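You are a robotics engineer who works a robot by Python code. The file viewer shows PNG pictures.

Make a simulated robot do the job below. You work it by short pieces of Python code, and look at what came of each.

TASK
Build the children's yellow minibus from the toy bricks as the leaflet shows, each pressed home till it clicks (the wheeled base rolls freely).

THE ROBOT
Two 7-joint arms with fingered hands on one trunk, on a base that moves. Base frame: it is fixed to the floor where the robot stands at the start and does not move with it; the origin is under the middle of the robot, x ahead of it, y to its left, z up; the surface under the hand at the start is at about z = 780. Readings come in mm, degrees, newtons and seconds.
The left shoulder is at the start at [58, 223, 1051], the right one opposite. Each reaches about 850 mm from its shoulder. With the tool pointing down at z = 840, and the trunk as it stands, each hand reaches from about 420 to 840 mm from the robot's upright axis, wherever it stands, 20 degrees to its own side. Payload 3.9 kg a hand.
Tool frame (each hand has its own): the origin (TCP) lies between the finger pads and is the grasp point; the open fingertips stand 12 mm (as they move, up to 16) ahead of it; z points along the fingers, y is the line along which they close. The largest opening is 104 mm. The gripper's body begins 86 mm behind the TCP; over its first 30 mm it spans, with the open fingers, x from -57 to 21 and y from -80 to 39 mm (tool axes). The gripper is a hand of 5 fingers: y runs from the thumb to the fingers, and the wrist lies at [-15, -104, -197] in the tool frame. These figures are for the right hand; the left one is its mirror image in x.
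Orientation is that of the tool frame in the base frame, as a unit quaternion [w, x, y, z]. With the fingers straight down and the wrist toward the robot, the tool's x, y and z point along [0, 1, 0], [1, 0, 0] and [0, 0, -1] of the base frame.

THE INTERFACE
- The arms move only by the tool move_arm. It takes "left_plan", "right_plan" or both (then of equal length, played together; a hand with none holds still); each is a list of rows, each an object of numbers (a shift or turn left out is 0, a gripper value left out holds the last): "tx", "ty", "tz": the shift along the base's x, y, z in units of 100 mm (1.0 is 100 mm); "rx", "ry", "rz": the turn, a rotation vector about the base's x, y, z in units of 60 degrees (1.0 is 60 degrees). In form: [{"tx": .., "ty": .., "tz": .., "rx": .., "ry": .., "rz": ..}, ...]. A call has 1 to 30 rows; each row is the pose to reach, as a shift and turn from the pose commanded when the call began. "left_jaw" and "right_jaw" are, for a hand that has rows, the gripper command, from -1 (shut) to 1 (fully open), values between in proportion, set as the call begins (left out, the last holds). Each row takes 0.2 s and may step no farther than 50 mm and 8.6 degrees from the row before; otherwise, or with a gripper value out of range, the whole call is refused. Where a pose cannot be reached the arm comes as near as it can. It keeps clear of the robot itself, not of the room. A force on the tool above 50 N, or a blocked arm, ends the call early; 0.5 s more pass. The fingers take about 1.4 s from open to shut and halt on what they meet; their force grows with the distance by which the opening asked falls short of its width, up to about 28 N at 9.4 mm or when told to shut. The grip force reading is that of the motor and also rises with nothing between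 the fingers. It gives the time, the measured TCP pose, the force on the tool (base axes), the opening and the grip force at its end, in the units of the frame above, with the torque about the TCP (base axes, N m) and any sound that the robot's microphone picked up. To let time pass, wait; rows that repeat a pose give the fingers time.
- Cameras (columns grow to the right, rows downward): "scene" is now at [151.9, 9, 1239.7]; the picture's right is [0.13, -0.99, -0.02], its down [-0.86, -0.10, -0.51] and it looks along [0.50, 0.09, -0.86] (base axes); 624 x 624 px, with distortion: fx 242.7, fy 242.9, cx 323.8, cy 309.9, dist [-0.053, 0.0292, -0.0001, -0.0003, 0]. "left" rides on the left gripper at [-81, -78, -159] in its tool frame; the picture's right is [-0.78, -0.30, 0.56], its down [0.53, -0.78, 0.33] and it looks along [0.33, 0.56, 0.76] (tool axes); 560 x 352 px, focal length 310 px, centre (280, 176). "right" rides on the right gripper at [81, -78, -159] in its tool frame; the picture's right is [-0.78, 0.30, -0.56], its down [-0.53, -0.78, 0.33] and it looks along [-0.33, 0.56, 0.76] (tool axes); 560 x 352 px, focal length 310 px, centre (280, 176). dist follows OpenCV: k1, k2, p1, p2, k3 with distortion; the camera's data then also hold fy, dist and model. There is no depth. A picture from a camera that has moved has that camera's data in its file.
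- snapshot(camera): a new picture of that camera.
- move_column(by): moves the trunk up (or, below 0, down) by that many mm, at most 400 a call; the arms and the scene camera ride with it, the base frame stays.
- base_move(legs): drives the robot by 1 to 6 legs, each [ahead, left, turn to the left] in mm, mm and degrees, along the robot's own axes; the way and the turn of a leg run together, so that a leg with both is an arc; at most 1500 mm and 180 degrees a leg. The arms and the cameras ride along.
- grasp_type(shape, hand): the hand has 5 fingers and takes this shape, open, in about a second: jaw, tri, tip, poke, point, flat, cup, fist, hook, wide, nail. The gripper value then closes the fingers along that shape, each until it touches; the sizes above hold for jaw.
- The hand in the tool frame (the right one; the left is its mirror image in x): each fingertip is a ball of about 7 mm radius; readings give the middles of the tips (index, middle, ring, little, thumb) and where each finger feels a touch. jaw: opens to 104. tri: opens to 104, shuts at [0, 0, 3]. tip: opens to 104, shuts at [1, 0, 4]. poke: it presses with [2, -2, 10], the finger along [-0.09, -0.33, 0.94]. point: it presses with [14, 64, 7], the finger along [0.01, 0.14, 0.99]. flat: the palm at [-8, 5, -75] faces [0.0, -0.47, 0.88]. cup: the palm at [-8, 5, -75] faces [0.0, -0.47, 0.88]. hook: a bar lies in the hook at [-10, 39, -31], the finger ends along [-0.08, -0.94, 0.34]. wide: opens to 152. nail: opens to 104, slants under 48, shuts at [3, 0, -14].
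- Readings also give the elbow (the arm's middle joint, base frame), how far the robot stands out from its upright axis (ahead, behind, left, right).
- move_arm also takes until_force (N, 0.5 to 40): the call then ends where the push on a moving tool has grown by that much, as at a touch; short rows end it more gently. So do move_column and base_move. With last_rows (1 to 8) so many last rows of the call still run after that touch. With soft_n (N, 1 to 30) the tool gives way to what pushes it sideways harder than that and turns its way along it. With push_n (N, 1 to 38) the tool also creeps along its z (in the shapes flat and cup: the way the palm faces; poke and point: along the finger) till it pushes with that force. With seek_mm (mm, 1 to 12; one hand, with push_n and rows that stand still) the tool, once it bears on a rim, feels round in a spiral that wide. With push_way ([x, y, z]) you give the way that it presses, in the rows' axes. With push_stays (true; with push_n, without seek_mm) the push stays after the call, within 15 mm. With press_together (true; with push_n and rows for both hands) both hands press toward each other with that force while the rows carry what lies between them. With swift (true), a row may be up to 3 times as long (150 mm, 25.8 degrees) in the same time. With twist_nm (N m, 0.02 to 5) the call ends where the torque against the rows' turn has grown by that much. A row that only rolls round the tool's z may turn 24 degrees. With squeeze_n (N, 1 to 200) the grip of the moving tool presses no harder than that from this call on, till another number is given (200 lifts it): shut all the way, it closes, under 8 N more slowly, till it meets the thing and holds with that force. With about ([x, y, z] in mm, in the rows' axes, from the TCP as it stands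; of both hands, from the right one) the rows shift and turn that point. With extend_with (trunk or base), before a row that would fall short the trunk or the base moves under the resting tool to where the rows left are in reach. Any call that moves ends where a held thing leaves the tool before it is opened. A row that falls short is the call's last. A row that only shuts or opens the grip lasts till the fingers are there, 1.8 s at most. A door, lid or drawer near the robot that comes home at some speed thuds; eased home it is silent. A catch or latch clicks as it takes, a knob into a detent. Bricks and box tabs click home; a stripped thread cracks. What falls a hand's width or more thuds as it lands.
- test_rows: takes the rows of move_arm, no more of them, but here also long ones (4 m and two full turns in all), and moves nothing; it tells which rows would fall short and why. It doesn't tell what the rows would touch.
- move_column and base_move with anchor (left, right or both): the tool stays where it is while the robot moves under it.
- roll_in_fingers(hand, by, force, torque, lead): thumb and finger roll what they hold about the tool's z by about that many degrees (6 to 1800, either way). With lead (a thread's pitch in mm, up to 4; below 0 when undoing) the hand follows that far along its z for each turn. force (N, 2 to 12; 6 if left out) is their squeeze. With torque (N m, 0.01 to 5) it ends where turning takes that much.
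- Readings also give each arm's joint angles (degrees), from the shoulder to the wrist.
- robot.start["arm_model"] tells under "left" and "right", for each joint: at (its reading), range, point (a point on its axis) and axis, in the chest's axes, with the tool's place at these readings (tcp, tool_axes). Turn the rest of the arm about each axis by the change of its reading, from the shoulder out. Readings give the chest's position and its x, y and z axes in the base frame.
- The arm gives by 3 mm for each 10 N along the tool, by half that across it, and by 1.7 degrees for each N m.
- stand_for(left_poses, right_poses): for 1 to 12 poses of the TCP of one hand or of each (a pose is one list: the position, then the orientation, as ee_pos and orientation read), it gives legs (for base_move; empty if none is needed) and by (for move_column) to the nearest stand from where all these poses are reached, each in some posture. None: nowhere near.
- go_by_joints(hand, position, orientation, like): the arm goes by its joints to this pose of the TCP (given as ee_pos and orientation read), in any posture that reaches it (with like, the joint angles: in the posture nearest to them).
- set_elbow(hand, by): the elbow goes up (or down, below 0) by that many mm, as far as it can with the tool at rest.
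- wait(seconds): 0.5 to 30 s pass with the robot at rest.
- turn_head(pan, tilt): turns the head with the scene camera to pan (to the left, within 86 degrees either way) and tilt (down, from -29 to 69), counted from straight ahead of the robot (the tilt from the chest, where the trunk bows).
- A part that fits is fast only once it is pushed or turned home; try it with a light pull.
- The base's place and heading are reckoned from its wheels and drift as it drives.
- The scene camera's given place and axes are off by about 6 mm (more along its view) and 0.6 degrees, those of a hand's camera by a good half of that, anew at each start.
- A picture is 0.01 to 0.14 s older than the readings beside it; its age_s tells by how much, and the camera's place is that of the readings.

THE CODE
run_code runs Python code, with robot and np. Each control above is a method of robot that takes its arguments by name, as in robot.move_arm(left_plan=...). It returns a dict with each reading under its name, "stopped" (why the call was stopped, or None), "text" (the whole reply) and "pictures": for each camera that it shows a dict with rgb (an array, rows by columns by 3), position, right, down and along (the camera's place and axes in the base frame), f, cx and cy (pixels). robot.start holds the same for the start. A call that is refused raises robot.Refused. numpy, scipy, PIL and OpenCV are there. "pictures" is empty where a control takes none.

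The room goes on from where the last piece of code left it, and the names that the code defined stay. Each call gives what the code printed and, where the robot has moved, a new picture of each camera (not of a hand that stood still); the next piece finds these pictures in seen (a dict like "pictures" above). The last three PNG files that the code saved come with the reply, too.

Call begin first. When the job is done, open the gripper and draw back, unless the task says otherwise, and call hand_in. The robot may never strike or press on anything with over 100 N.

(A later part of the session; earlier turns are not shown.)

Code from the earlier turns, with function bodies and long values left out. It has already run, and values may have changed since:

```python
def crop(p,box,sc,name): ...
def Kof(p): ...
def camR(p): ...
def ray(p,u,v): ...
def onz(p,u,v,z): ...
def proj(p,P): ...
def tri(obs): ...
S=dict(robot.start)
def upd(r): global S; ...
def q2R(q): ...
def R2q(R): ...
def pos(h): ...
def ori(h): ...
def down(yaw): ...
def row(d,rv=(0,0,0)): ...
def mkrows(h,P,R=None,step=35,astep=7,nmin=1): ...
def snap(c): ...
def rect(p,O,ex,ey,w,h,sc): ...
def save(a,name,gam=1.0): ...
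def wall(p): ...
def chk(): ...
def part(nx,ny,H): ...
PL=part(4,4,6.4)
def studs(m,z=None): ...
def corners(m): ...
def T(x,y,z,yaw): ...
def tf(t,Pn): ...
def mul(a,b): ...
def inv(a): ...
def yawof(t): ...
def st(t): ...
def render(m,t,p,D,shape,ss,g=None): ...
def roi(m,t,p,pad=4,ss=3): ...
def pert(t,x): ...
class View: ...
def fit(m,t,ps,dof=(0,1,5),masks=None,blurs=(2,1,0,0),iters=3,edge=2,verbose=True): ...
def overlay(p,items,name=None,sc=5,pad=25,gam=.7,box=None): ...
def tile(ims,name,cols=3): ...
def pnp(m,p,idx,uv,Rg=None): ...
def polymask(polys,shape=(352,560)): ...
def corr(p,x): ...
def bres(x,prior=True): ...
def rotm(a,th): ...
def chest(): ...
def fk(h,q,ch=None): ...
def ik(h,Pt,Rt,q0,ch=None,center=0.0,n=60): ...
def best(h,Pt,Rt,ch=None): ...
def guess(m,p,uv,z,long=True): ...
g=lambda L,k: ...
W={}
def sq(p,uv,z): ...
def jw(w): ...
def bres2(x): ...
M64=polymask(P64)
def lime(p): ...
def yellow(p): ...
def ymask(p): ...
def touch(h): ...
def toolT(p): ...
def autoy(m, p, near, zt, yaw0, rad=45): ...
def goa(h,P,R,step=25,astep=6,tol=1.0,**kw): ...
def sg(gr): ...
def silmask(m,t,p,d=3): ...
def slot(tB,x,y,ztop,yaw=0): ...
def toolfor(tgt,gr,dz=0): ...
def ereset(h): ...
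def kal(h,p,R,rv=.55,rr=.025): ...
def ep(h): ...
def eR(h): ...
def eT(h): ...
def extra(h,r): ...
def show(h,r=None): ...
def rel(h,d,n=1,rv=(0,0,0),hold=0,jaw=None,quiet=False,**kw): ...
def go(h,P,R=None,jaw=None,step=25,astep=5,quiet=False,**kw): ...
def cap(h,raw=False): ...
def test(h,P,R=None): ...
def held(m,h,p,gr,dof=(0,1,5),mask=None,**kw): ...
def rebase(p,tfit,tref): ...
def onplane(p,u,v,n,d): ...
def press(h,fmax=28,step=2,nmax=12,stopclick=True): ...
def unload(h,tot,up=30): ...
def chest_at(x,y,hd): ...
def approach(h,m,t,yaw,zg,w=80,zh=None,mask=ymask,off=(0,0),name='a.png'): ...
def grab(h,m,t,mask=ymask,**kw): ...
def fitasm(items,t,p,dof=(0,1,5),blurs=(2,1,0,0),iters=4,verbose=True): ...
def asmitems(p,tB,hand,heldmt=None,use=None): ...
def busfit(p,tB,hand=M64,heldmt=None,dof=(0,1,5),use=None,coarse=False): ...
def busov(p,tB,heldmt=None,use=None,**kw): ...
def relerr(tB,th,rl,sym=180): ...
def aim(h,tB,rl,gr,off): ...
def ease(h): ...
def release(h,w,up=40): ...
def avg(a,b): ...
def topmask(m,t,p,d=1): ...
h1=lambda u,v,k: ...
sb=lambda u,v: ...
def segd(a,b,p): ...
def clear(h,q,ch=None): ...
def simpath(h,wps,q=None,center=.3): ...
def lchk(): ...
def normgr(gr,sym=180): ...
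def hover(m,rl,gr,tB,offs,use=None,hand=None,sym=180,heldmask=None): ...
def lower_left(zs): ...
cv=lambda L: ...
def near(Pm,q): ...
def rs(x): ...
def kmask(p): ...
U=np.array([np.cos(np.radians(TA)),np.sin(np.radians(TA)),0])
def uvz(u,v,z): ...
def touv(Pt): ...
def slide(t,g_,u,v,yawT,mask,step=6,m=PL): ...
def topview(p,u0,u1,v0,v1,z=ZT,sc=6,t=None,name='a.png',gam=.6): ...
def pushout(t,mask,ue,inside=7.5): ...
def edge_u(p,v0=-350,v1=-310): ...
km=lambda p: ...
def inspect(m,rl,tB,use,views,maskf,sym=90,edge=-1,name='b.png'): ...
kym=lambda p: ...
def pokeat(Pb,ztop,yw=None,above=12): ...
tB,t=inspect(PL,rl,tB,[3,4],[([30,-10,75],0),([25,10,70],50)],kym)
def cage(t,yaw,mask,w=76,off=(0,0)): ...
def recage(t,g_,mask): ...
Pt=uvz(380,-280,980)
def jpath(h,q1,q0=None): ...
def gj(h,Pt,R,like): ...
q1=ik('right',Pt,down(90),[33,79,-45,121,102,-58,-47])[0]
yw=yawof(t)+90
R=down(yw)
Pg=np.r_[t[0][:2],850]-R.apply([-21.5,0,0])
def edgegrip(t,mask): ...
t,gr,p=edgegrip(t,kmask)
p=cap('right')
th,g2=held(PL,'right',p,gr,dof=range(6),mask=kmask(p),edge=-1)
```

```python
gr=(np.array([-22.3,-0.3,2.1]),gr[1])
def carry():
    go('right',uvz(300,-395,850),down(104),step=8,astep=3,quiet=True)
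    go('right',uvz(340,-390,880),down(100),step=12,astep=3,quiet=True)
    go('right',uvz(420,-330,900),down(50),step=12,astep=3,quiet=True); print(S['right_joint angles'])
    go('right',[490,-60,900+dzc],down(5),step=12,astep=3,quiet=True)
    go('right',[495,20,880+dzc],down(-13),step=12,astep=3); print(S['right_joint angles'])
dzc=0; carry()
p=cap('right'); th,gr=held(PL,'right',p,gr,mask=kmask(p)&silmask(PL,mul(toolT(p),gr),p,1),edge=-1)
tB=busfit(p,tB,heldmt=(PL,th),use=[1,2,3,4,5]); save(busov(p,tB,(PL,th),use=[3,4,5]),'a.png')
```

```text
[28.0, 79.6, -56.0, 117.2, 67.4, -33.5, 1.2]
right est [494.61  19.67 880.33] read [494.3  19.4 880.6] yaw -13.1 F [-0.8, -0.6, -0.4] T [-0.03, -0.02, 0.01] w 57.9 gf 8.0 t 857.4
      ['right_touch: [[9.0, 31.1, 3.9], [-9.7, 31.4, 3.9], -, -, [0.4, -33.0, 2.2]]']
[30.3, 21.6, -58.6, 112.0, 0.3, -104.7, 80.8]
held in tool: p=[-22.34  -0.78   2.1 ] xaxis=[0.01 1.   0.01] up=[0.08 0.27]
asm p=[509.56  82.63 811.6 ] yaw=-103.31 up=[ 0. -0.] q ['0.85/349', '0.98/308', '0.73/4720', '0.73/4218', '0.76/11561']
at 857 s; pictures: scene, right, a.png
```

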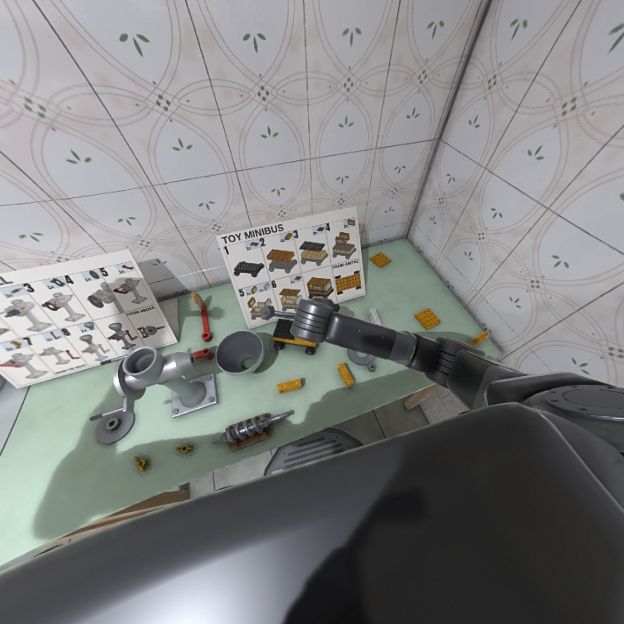

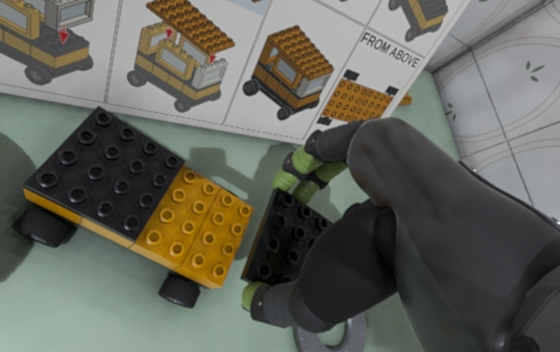

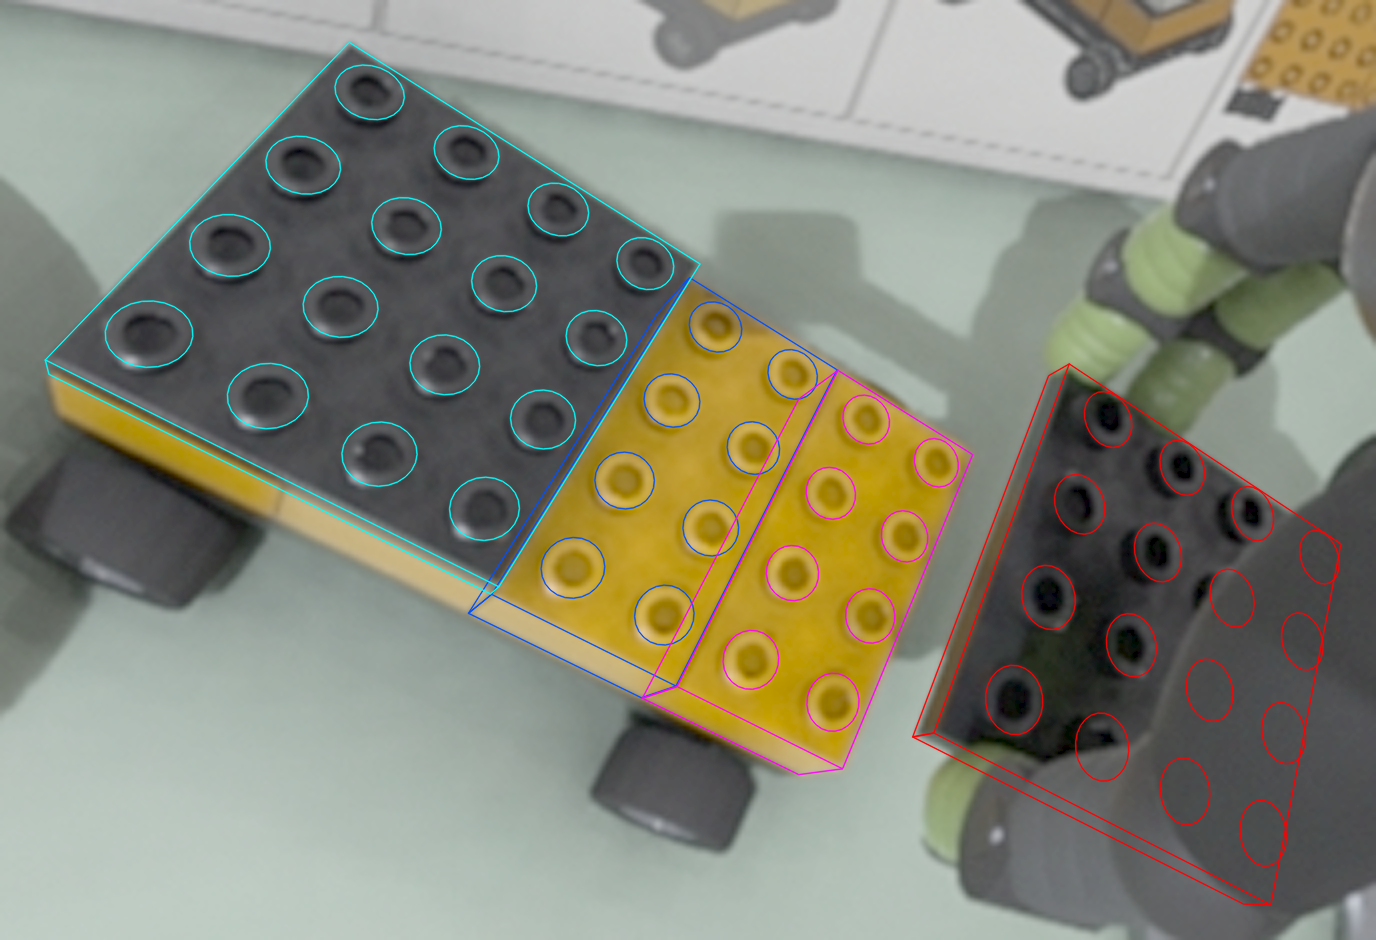

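```python
rl=T(32,0,25.6,90)
tB,d,dy,p=hover(PL,rl,gr,tB,[([.5,0,24],8),([.5,0,12],3),([.4,0,8.5],1.5)],use=[1,2,5])
th,g2=held(PL,'right',p,gr,mask=kmask(p)&silmask(PL,mul(toolT(p),gr),p,0)&~yellow(p),edge=-1); relerr(tB,th,rl,90)
```

```text
right est [508.06  72.82 863.16] read [508.   73.4 862.8] yaw -13.6 F [-0.2, 1.0, 0.0] T [0.01, 0.01, 0.0] w 58.1 gf 8.1 t 860.2
asm p=[508.72  82.48 811.6 ] yaw=-103.20 up=[ 0. -0.] q ['0.82/493', '0.97/388', '0.81/9850']
  part minus slot (bus frame): [-0.14  0.63 23.55] dyaw -0.14 tilt [0.04 0.07]
right est [507.35  72.43 851.16] read [507.6  72.6 850.6] yaw -13.5 F [0.5, -0.9, -0.5] T [0.01, 0.0, 0.01] w 57.7 gf 7.8 t 861.3
asm p=[507.74  83.22 811.6 ] yaw=-103.00 up=[ 0. -0.] q ['0.73/647', '0.93/522', '0.80/10756']
  part minus slot (bus frame): [ 1.01  0.72 11.81] dyaw -0.25 tilt [0.05 0.04]
right est [506.44  73.07 847.89] read [506.8  72.5 848.1] yaw -13.3 F [0.7, -0.4, -0.6] T [0.01, 0.02, 0.03] w 59.3 gf 8.1 t 862.4
asm p=[508.38  82.89 811.6 ] yaw=-103.24 up=[ 0. -0.] q ['0.78/386', '0.96/338', '0.82/10804']
  part minus slot (bus frame): [ 0.26 -0.36  8.59] dyaw 0.28 tilt [-0.02  0.03]
held in tool: p=[-21.39  -1.5    2.1 ] xaxis=[-0.01  1.    0.01] up=[0.08 0.27]
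  part minus slot (bus frame): [-0.69 -1.08  8.59] dyaw -0.62 tilt [-0.02  0.03]
at 862 s; pictures: scene, right, a.png
```

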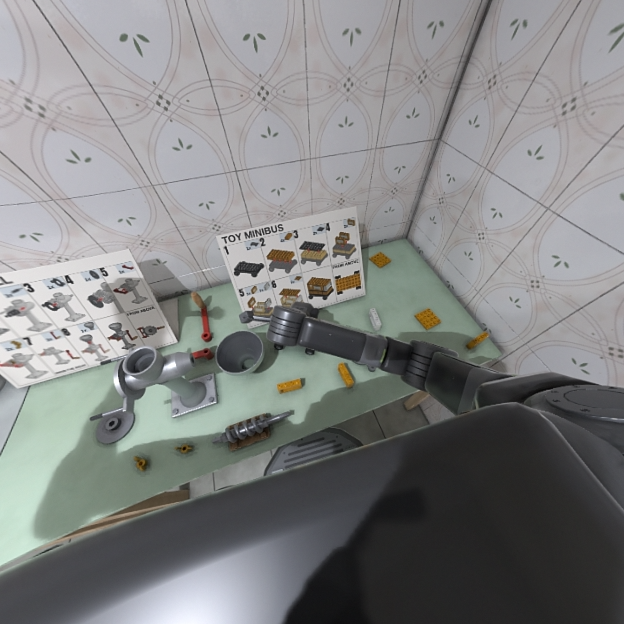

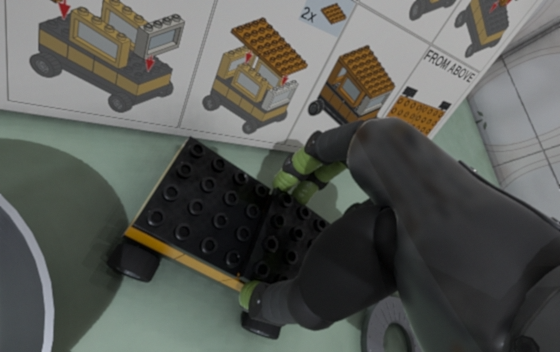

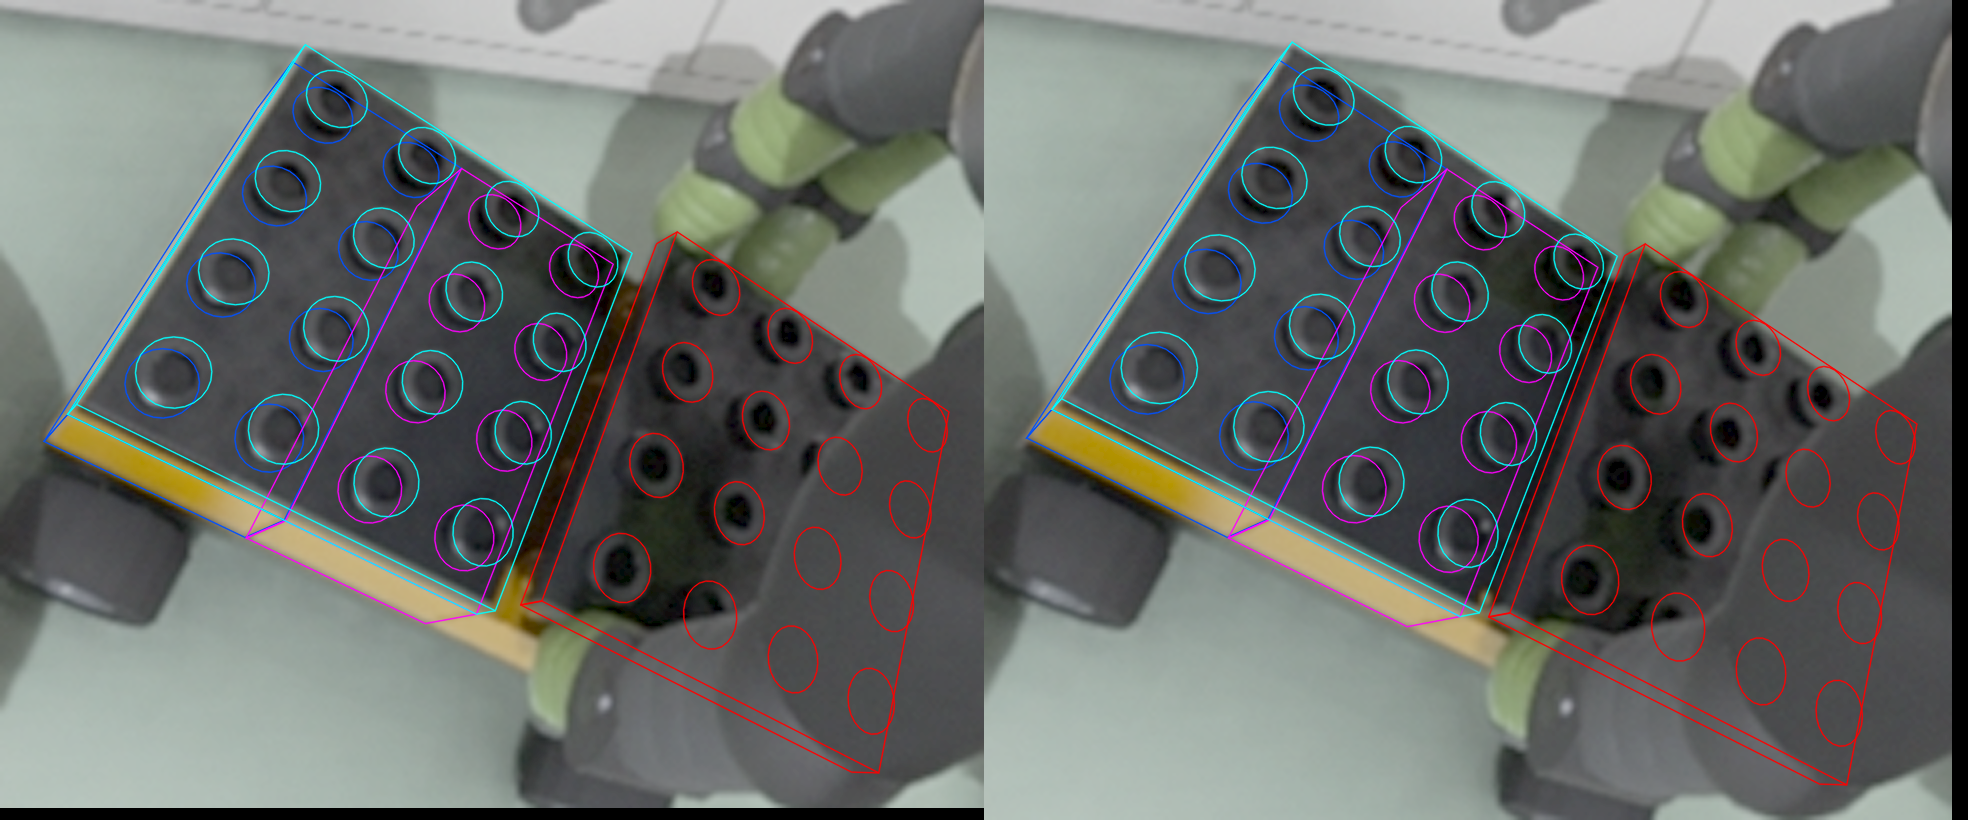

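```python
def heldk(p,gr): return held(PL,'right',p,gr,mask=kmask(p)&silmask(PL,mul(toolT(p),gr),p,0)&~yellow(p),edge=-1)
def fine(m,rl,gr,tB,off,use,heldf,sym=90,hand=None):
    go('right',*aim('right',tB,rl,gr,off),step=1.5,astep=2,until_force=3,quiet=True)
    p=cap('right'); th,gr=heldf(p,gr); tB=busfit(p,tB,hand=M64 if hand is None else hand,heldmt=(m,th),use=use); d,dy=relerr(tB,th,rl,sym); return tB,gr,p,d,dy
p=cap('right'); th,gr=heldk(p,g2); tB=busfit(p,tB,heldmt=(PL,th),use=[1,2,5]); relerr(tB,th,rl,90)
tB,gr,p,d,dy=fine(PL,rl,gr,tB,[.4,0,7.5],[1,2,5],heldk)
save(busov(p,tB,(PL,mul(toolT(p),gr)),use=[5],sc=6),'a.png'); show('right')
```

```text
held in tool: p=[-21.4  -1.5   2.1] xaxis=[-0.01  1.    0.01] up=[0.08 0.27]
asm p=[508.37  82.89 811.6 ] yaw=-103.26 up=[ 0. -0.] q ['0.76/470', '0.95/391', '0.81/10617']
  part minus slot (bus frame): [-0.69 -1.05  8.59] dyaw -0.66 tilt [-0.02  0.03]
held in tool: p=[-21.58  -1.33   2.1 ] xaxis=[-0.01  1.    0.01] up=[0.08 0.27]
asm p=[507.81  82.99 811.6 ] yaw=-103.16 up=[ 0. -0.] q ['0.76/598', '0.93/482', '0.82/10961']
  part minus slot (bus frame): [0.43 0.62 7.46] dyaw 0.19 tilt [-0.    0.01]
right est [507.04  72.04 846.79] read [506.7  72.  845.9] yaw -12.6 F [-0.1, -0.5, -0.3] T [-0.01, 0.02, -0.01] w 59.2 gf 8.6 t 863.4
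at 863 s; pictures: scene, a.png
```

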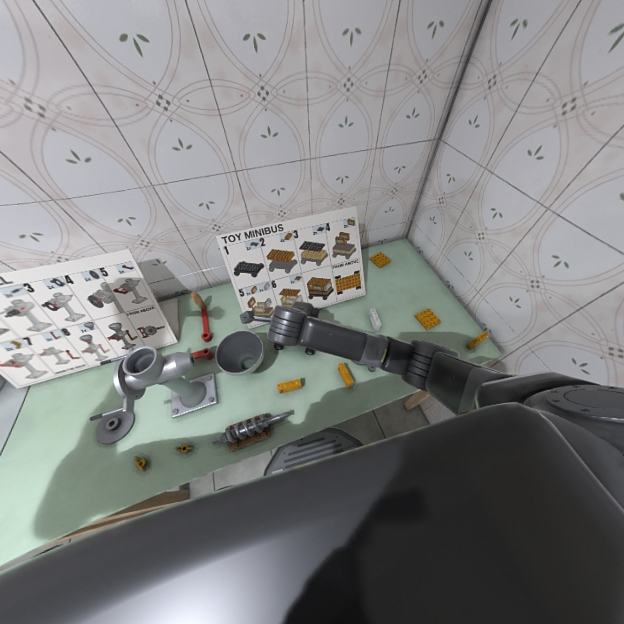

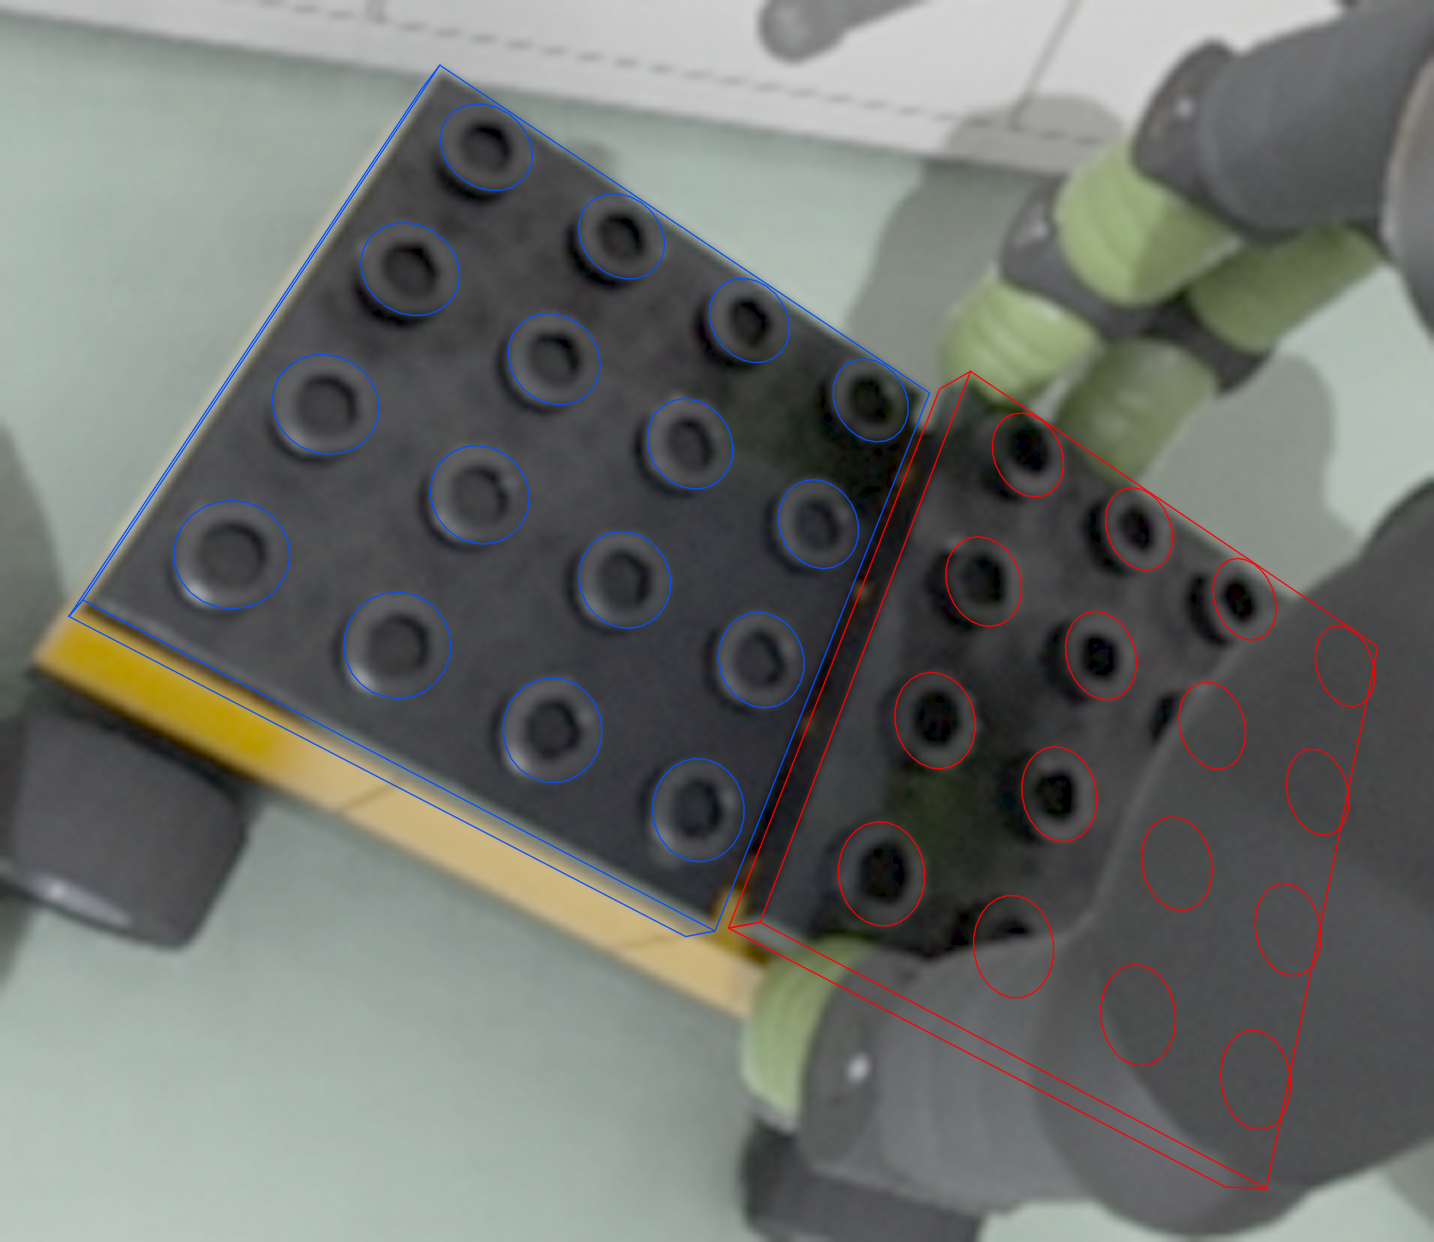

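```python
dw=tB[1].apply([0,-.5,0])
r=rel('right',dw+[0,0,-1.5],n=2,until_force=2.5,quiet=True)
if not r['stopped']: r=rel('right',[0,0,-5],n=8,until_force=2.5)
p=cap('right'); th,gr=heldk(p,gr); tB=busfit(p,tB,heldmt=(PL,th),use=[1,2,5]); relerr(tB,th,rl,90)
save(busov(p,tB,(PL,th),use=[5],sc=6),'a.png')
```

```text
right est [506.64  72.05 842.9 ] read [506.6  72.6 842.9] yaw -12.7 F [0.0, 0.4, 0.5] T [-0.02, -0.07, -0.03] w 58.0 gf 7.8 t 866.3
      ["stopped in row 8 (right hand): the force on the tool changed by as much as was asked; the commanded pose now lies on the row's line, as far along as the tool got", 'right_touch: [[9.5, 30.5, 3.5], [-7.5, 31.1, 3.3], -, -, [0.4, -32.1, 3.2]]']
held in tool: p=[-21.76  -0.85   2.1 ] xaxis=[-0.    1.    0.01] up=[0.08 0.27]
asm p=[508.03  82.52 811.6 ] yaw=-102.88 up=[ 0. -0.] q ['0.75/529', '0.96/451', '0.83/10991']
  part minus slot (bus frame): [0.38 0.34 2.98] dyaw 0.08 tilt [-0.01  0.02]
at 866 s; pictures: scene, right, a.png
```

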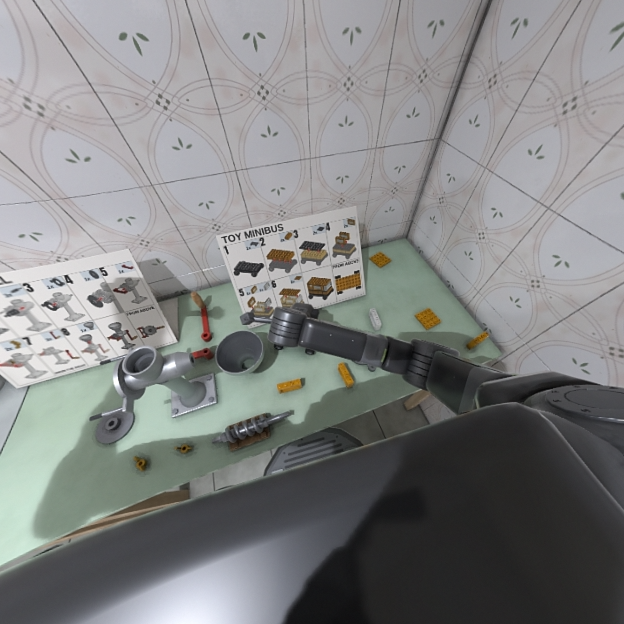

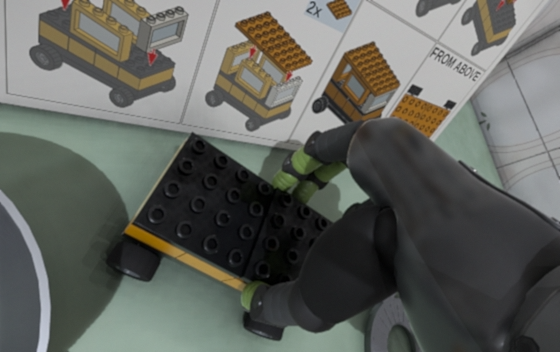

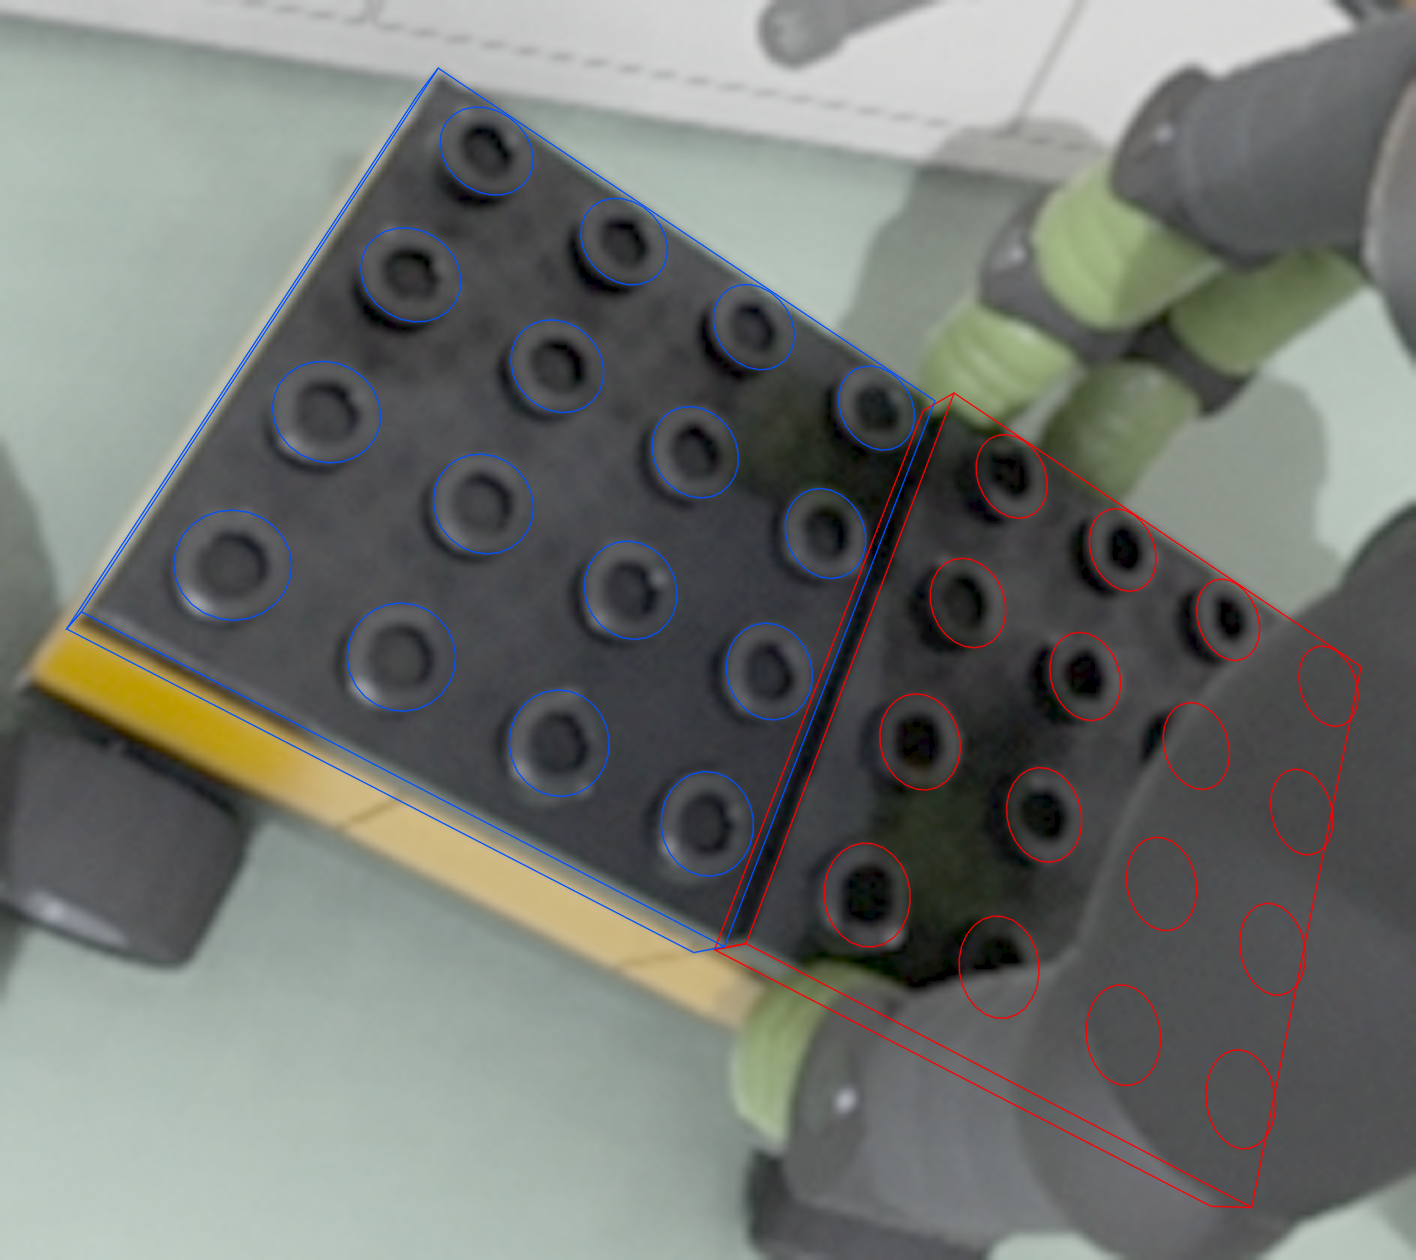

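```python
def letgo(ws=(63,68,76)):
    for w in ws: rel('right',[0,0,0],hold=1,jaw=jw(w),quiet=True)
    rel('right',[0,0,12],n=6,quiet=True); rel('right',[0,0,20],n=4,jaw=jw(83))
letgo()
tB,t=inspect(PL,rl,tB,[1,2,5],[([62,-10,75],0),([57,10,70],50)],kym)
```

```text
right est [506.91  71.76 874.12] read [507.1  71.3 873.9] yaw -12.7 F [0.0, -0.8, 0.2] T [-0.03, 0.0, -0.03] w 84.6 gf 0.0 t 871.7
asm p=[508.61  82.97 811.35] yaw=-102.99 up=[ 0. -0.] q ['0.85/378', '0.97/364', '0.80/9749']
asm p=[508.31  83.13 811.11] yaw=-101.76 up=[ 0. -0.] q ['0.74/403', '0.94/390', '0.87/5824']
 level fit [-0.03 -0.06  3.66] dyaw 0.04
fit p=[31.95 -0.08 29.34] yaw=90.08 up=[ 0.11 -0.19] q ['0.84', '0.79']
 6dof [-0.05 -0.08  3.74]
at 876 s; pictures: scene, right, b.png
```

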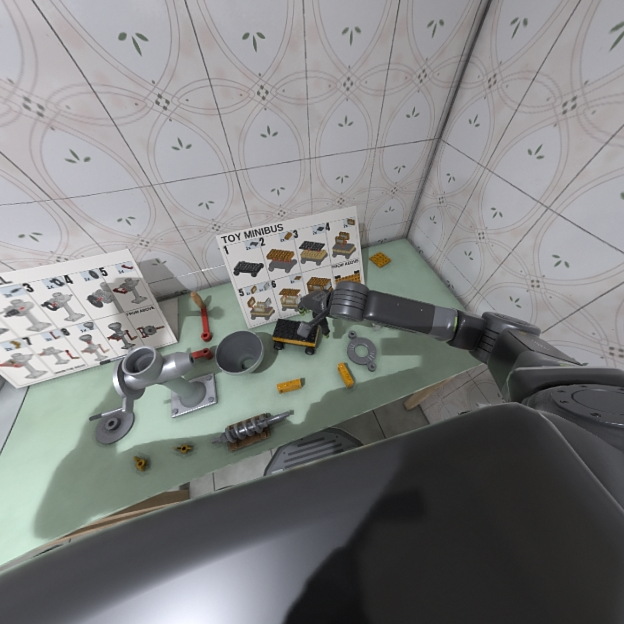

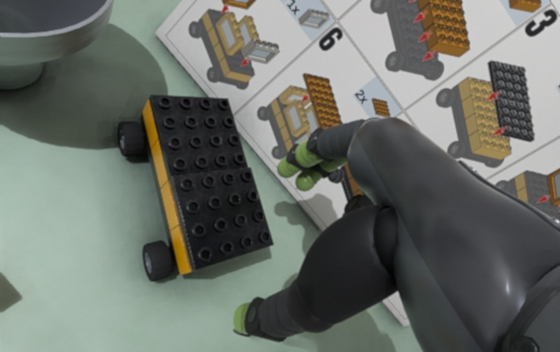

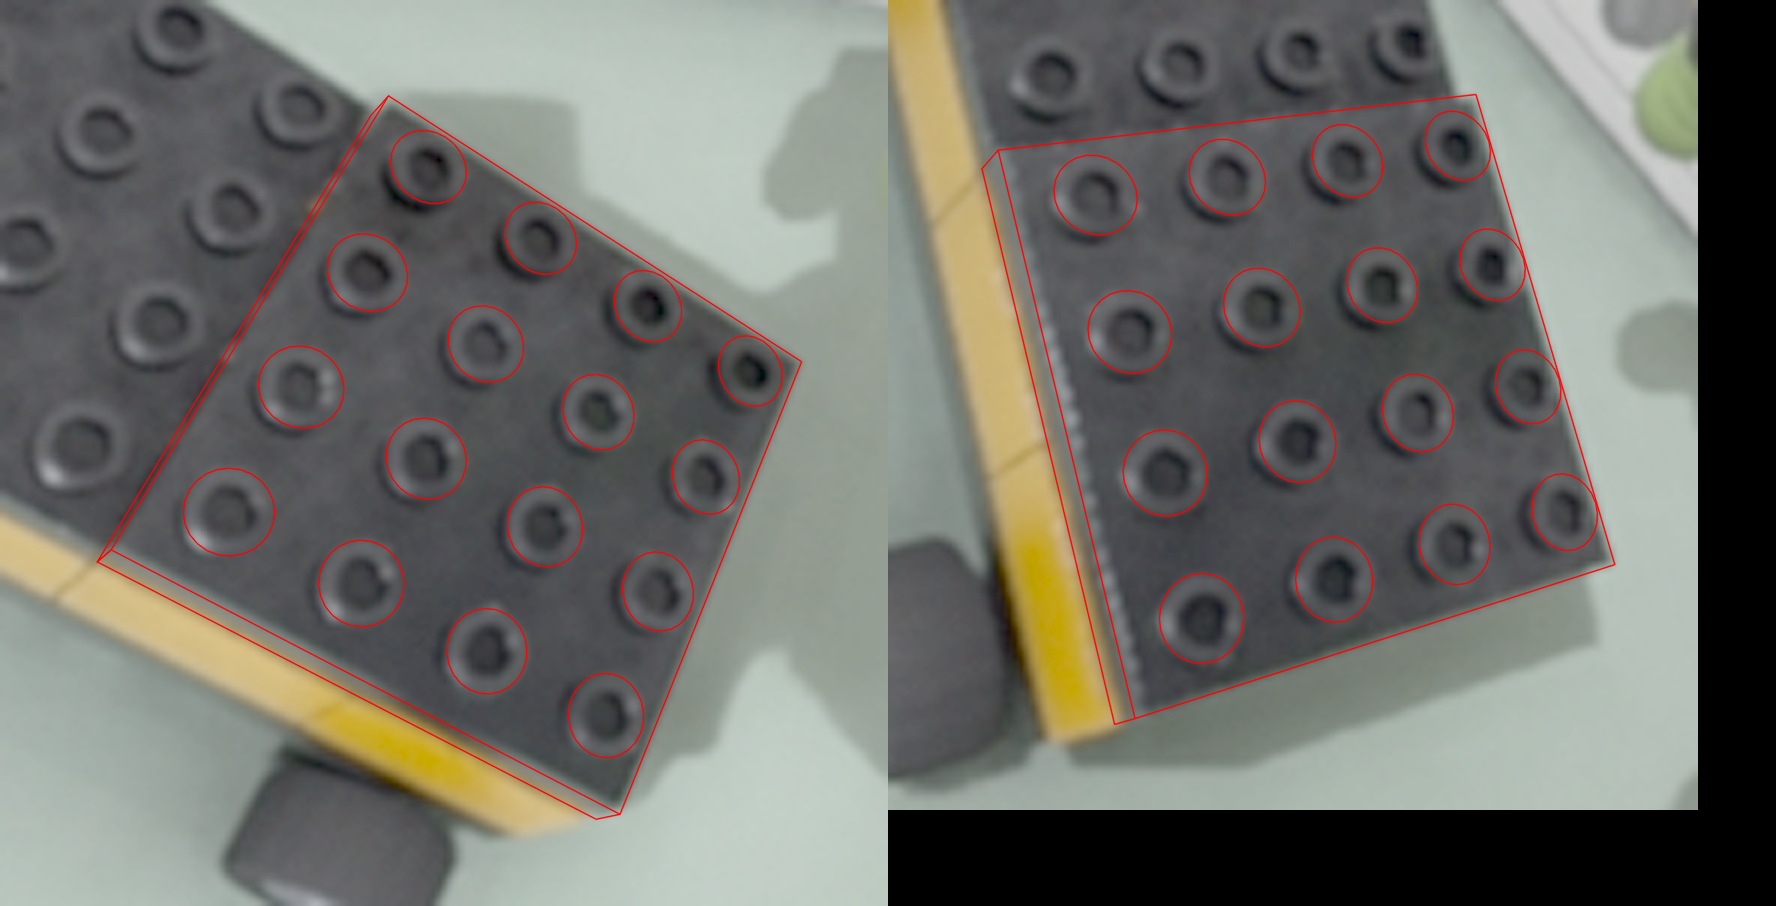

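```python
tB=T(tB[0][0],tB[0][1],811.6,-102.8)
go('right',tf(tB,[40,0,90]),down(7),step=8,astep=4,quiet=True)
upd(robot.grasp_type(shape='poke',hand='right')); print(S['right_fingertips'])
pokeat((32,0),30,yw=7)
r=rel('right',[0,0,-18],n=9,until_force=3)
print('tip in bus frame',tf(inv(tB),ep('right')+eR('right').apply(S['right_fingertips'][0])))
if r['stopped']: c,tot=press('right',fmax=45,step=2,nmax=17)
```

```text
[[2.2, 5.3, 3.2], [-8.7, -2.7, -41.8], [-24.6, -6.1, -51.9], [-37.7, -8.9, -55.2], [11.8, 1.6, -37.7]]
right est [496.19  49.13 863.83] read [496.1  49.2 863.9] yaw 7.1 F [-0.2, -0.3, 0.0] T [-0.03, -0.01, 0.0] w 0.1 gf 0.1 t 882.5
right est [496.47  48.96 853.3 ] read [497.2  48.5 853.3] yaw 7.1 F [0.4, -0.5, 0.4] T [0.01, 0.01, 0.0] w 0.1 gf 0.1 t 884.6
      ["stopped in row 8 (right hand): the force on the tool changed by as much as was asked; the commanded pose now lies on the row's line, as far along as the tool got", 'right_touch: [[0.9, -2.1, 8.2], -, -, -, -]']
tip in bus frame [34.09 -4.44 39.1 ]
2.0 [497.4  48.3 852.5] [0.5, 0.8, 2.5] [-0.02, 0.04, 0.03] [1.9, 0.2, 2.6] ['right_touch: [[3.1, 0.4, 9.1], -, -, -, -]']
4.0 [496.2  49.4 852.5] [1.3, 0.2, 5.7] [-0.02, 0.0, 0.02] [1.9, 0.2, 2.6] ['right_touch: [[3.9, 0.8, 8.8], -, -, -, -]']
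6.0 [498.6  48.9 852.8] [1.7, -1.4, 10.0] [0.06, -0.02, -0.01] [2.5, -1.3, 3.6] ['right_touch: [[5.1, 0.1, 9.8], -, -, -, -]']
8.0 [497.8  50.8 851.6] [0.5, -0.7, 12.5] [0.07, -0.06, 0.0] [2.3, 0.8, 2.2] ['right_touch: [[5.3, 1.8, 10.0], -, -, -, -]']
10.0 [500.2  49.  849.4] [7.1, -1.9, 11.4] [0.07, 0.04, 0.01] [2.8, -4.7, 1.5] ['right_touch: [[5.3, -4.0, 6.6], -, -, -, -]']
12.0 [500.4  49.5 849.2] [6.8, -1.4, 15.3] [0.1, 0.05, 0.03] [3.3, -7.0, -0.3] ['right_touch: [[2.6, -5.8, 6.4], -, -, -, -]']
14.0 [502.2  49.6 848.8] [7.2, -0.9, 17.3] [0.07, 0.06, 0.05] [3.8, -7.5, 0.0] ['right_touch: [[3.2, -6.6, 6.5], -, -, -, -]']
16.0 [501.9  49.4 848.9] [6.8, -1.8, 19.7] [0.1, 0.09, 0.03] [4.4, -7.8, 0.1] ['right_touch: [[4.5, -6.9, 6.1], -, -, -, -]']
18.0 [503.   50.  847.5] [8.7, -2.0, 23.6] [0.11, 0.12, 0.05] [4.7, -8.0, -0.8] ['right_touch: [[5.1, -6.6, 6.4], -, -, -, -]']
20.0 [503.9  50.4 847.5] [8.0, -1.4, 25.8] [0.16, 0.14, 0.08] [4.7, -8.0, -0.8] ['right_touch: [[3.2, -8.4, 5.6], -, -, -, -]']
22.0 [504.4  50.5 847.2] [9.2, -0.8, 27.4] [0.17, 0.18, 0.06] [3.7, -9.3, -0.5] ['right_touch: [[5.5, -7.7, 6.3], -, -, -, -]']
24.0 [503.9  50.5 846.4] [8.8, -2.8, 29.9] [0.15, 0.22, 0.04] [4.2, -9.1, -2.3] ['right_touch: [[5.7, -9.7, 6.3], -, -, -, -]']
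26.0 [504.7  51.1 844.8] [10.9, -2.0, 31.9] [0.16, 0.26, 0.05] [4.2, -10.3, -1.9] ['right_touch: [[6.0, -8.6, 4.0], -, -, -, -]']
28.0 [505.2  51.1 844.6] [11.2, -1.6, 34.4] [0.16, 0.3, 0.1] [4.2, -10.3, -1.9] ['right_touch: [[5.4, -10.5, 5.5], -, -, -, -]']
30.0 [506.   49.5 842.8] [12.8, -2.6, 37.1] [0.24, 0.38, 0.04] [5.5, -11.2, -2.3] ['right_touch: [[6.5, -11.5, 4.1], -, -, -, -]']
32.0 [507.1  51.1 844.4] [12.0, -2.0, 41.2] [0.2, 0.38, 0.01] [3.6, -10.8, -1.4] ['right_touch: [[6.1, -10.8, 5.5], -, -, -, -]']
34.0 [506.6  52.4 844.9] [11.6, -3.0, 40.5] [0.29, 0.4, 0.06] [4.6, -10.2, -3.3] ['right_touch: [[6.1, -11.4, 4.6], -, -, -, -]']
at 898 s; pictures: scene, right
```

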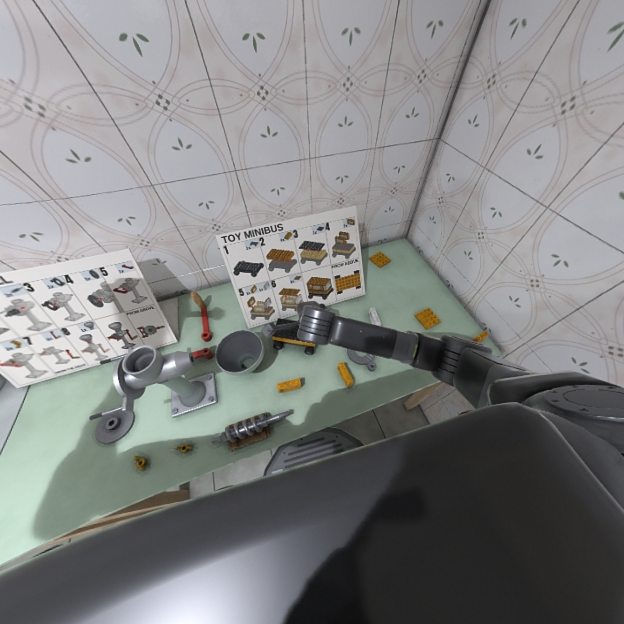

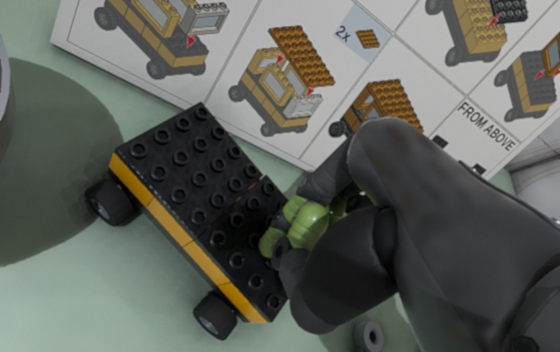

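```python
ease('right'); ease('right')
rel('right',[0,0,10],n=5,quiet=True); rel('right',[0,0,25],n=5)
print(S['right_fingertips'])
go('right',tf(tB,[75,10,75]),down(7),step=8,quiet=True)
p=cap('right'); tB=busfit(p,tB,heldmt=(PL,mul(tB,(rl[0]+[0,0,3],rl[1]))),use=[1,2,5],coarse=True)
t=fit(PL,mul(tB,(rl[0]+[0,0,3],rl[1])),p,masks=[kmask(p)&~yellow(p)&M64],dof=(2,3,4),edge=-1); relerr(tB,t,rl,90)
save(busov(p,tB,(PL,t),use=[5],sc=5),'a.png'); print(S['right_fingertips'])
```

```text
right est [496.97  48.55 848.06] read [497.4  48.2 848. ] yaw 7.1 F [1.3, -1.2, 1.5] T [-0.01, -0.01, 0.0] w 0.1 gf 0.0 t 903.0
right est [497.23  48.34 848.01] read [497.4  48.2 848. ] yaw 7.1 F [1.3, -1.2, 1.5] T [-0.01, -0.01, 0.0] w 0.1 gf 0.0 t 903.0
right est [496.82  48.39 882.37] read [496.3  48.7 882. ] yaw 7.1 F [0.6, -1.6, -0.9] T [0.04, 0.02, -0.01] w 0.1 gf 0.0 t 905.7
[[3.2, 0.5, 2.9], [-8.9, -4.2, -46.8], [-25.2, -6.7, -55.6], [-37.1, -8.0, -61.8], [6.2, -3.3, -41.4]]
asm p=[505.51  78.98 811.6 ] yaw=-105.54 up=[ 0. -0.] q ['0.83/337', '0.96/325', '0.83/8199']
fit p=[496.93  48.15 837.96] yaw=-15.54 up=[-4.25  0.17] q ['0.77']
  part minus slot (bus frame): [0.   0.   0.76] dyaw 0.00 tilt [ 0.98 -4.14]
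[[3.2, 0.5, 2.9], [-8.9, -4.2, -46.8], [-25.2, -6.7, -55.6], [-37.1, -8.0, -61.8], [6.2, -3.3, -41.4]]
at 907 s; pictures: scene, right, a.png
```

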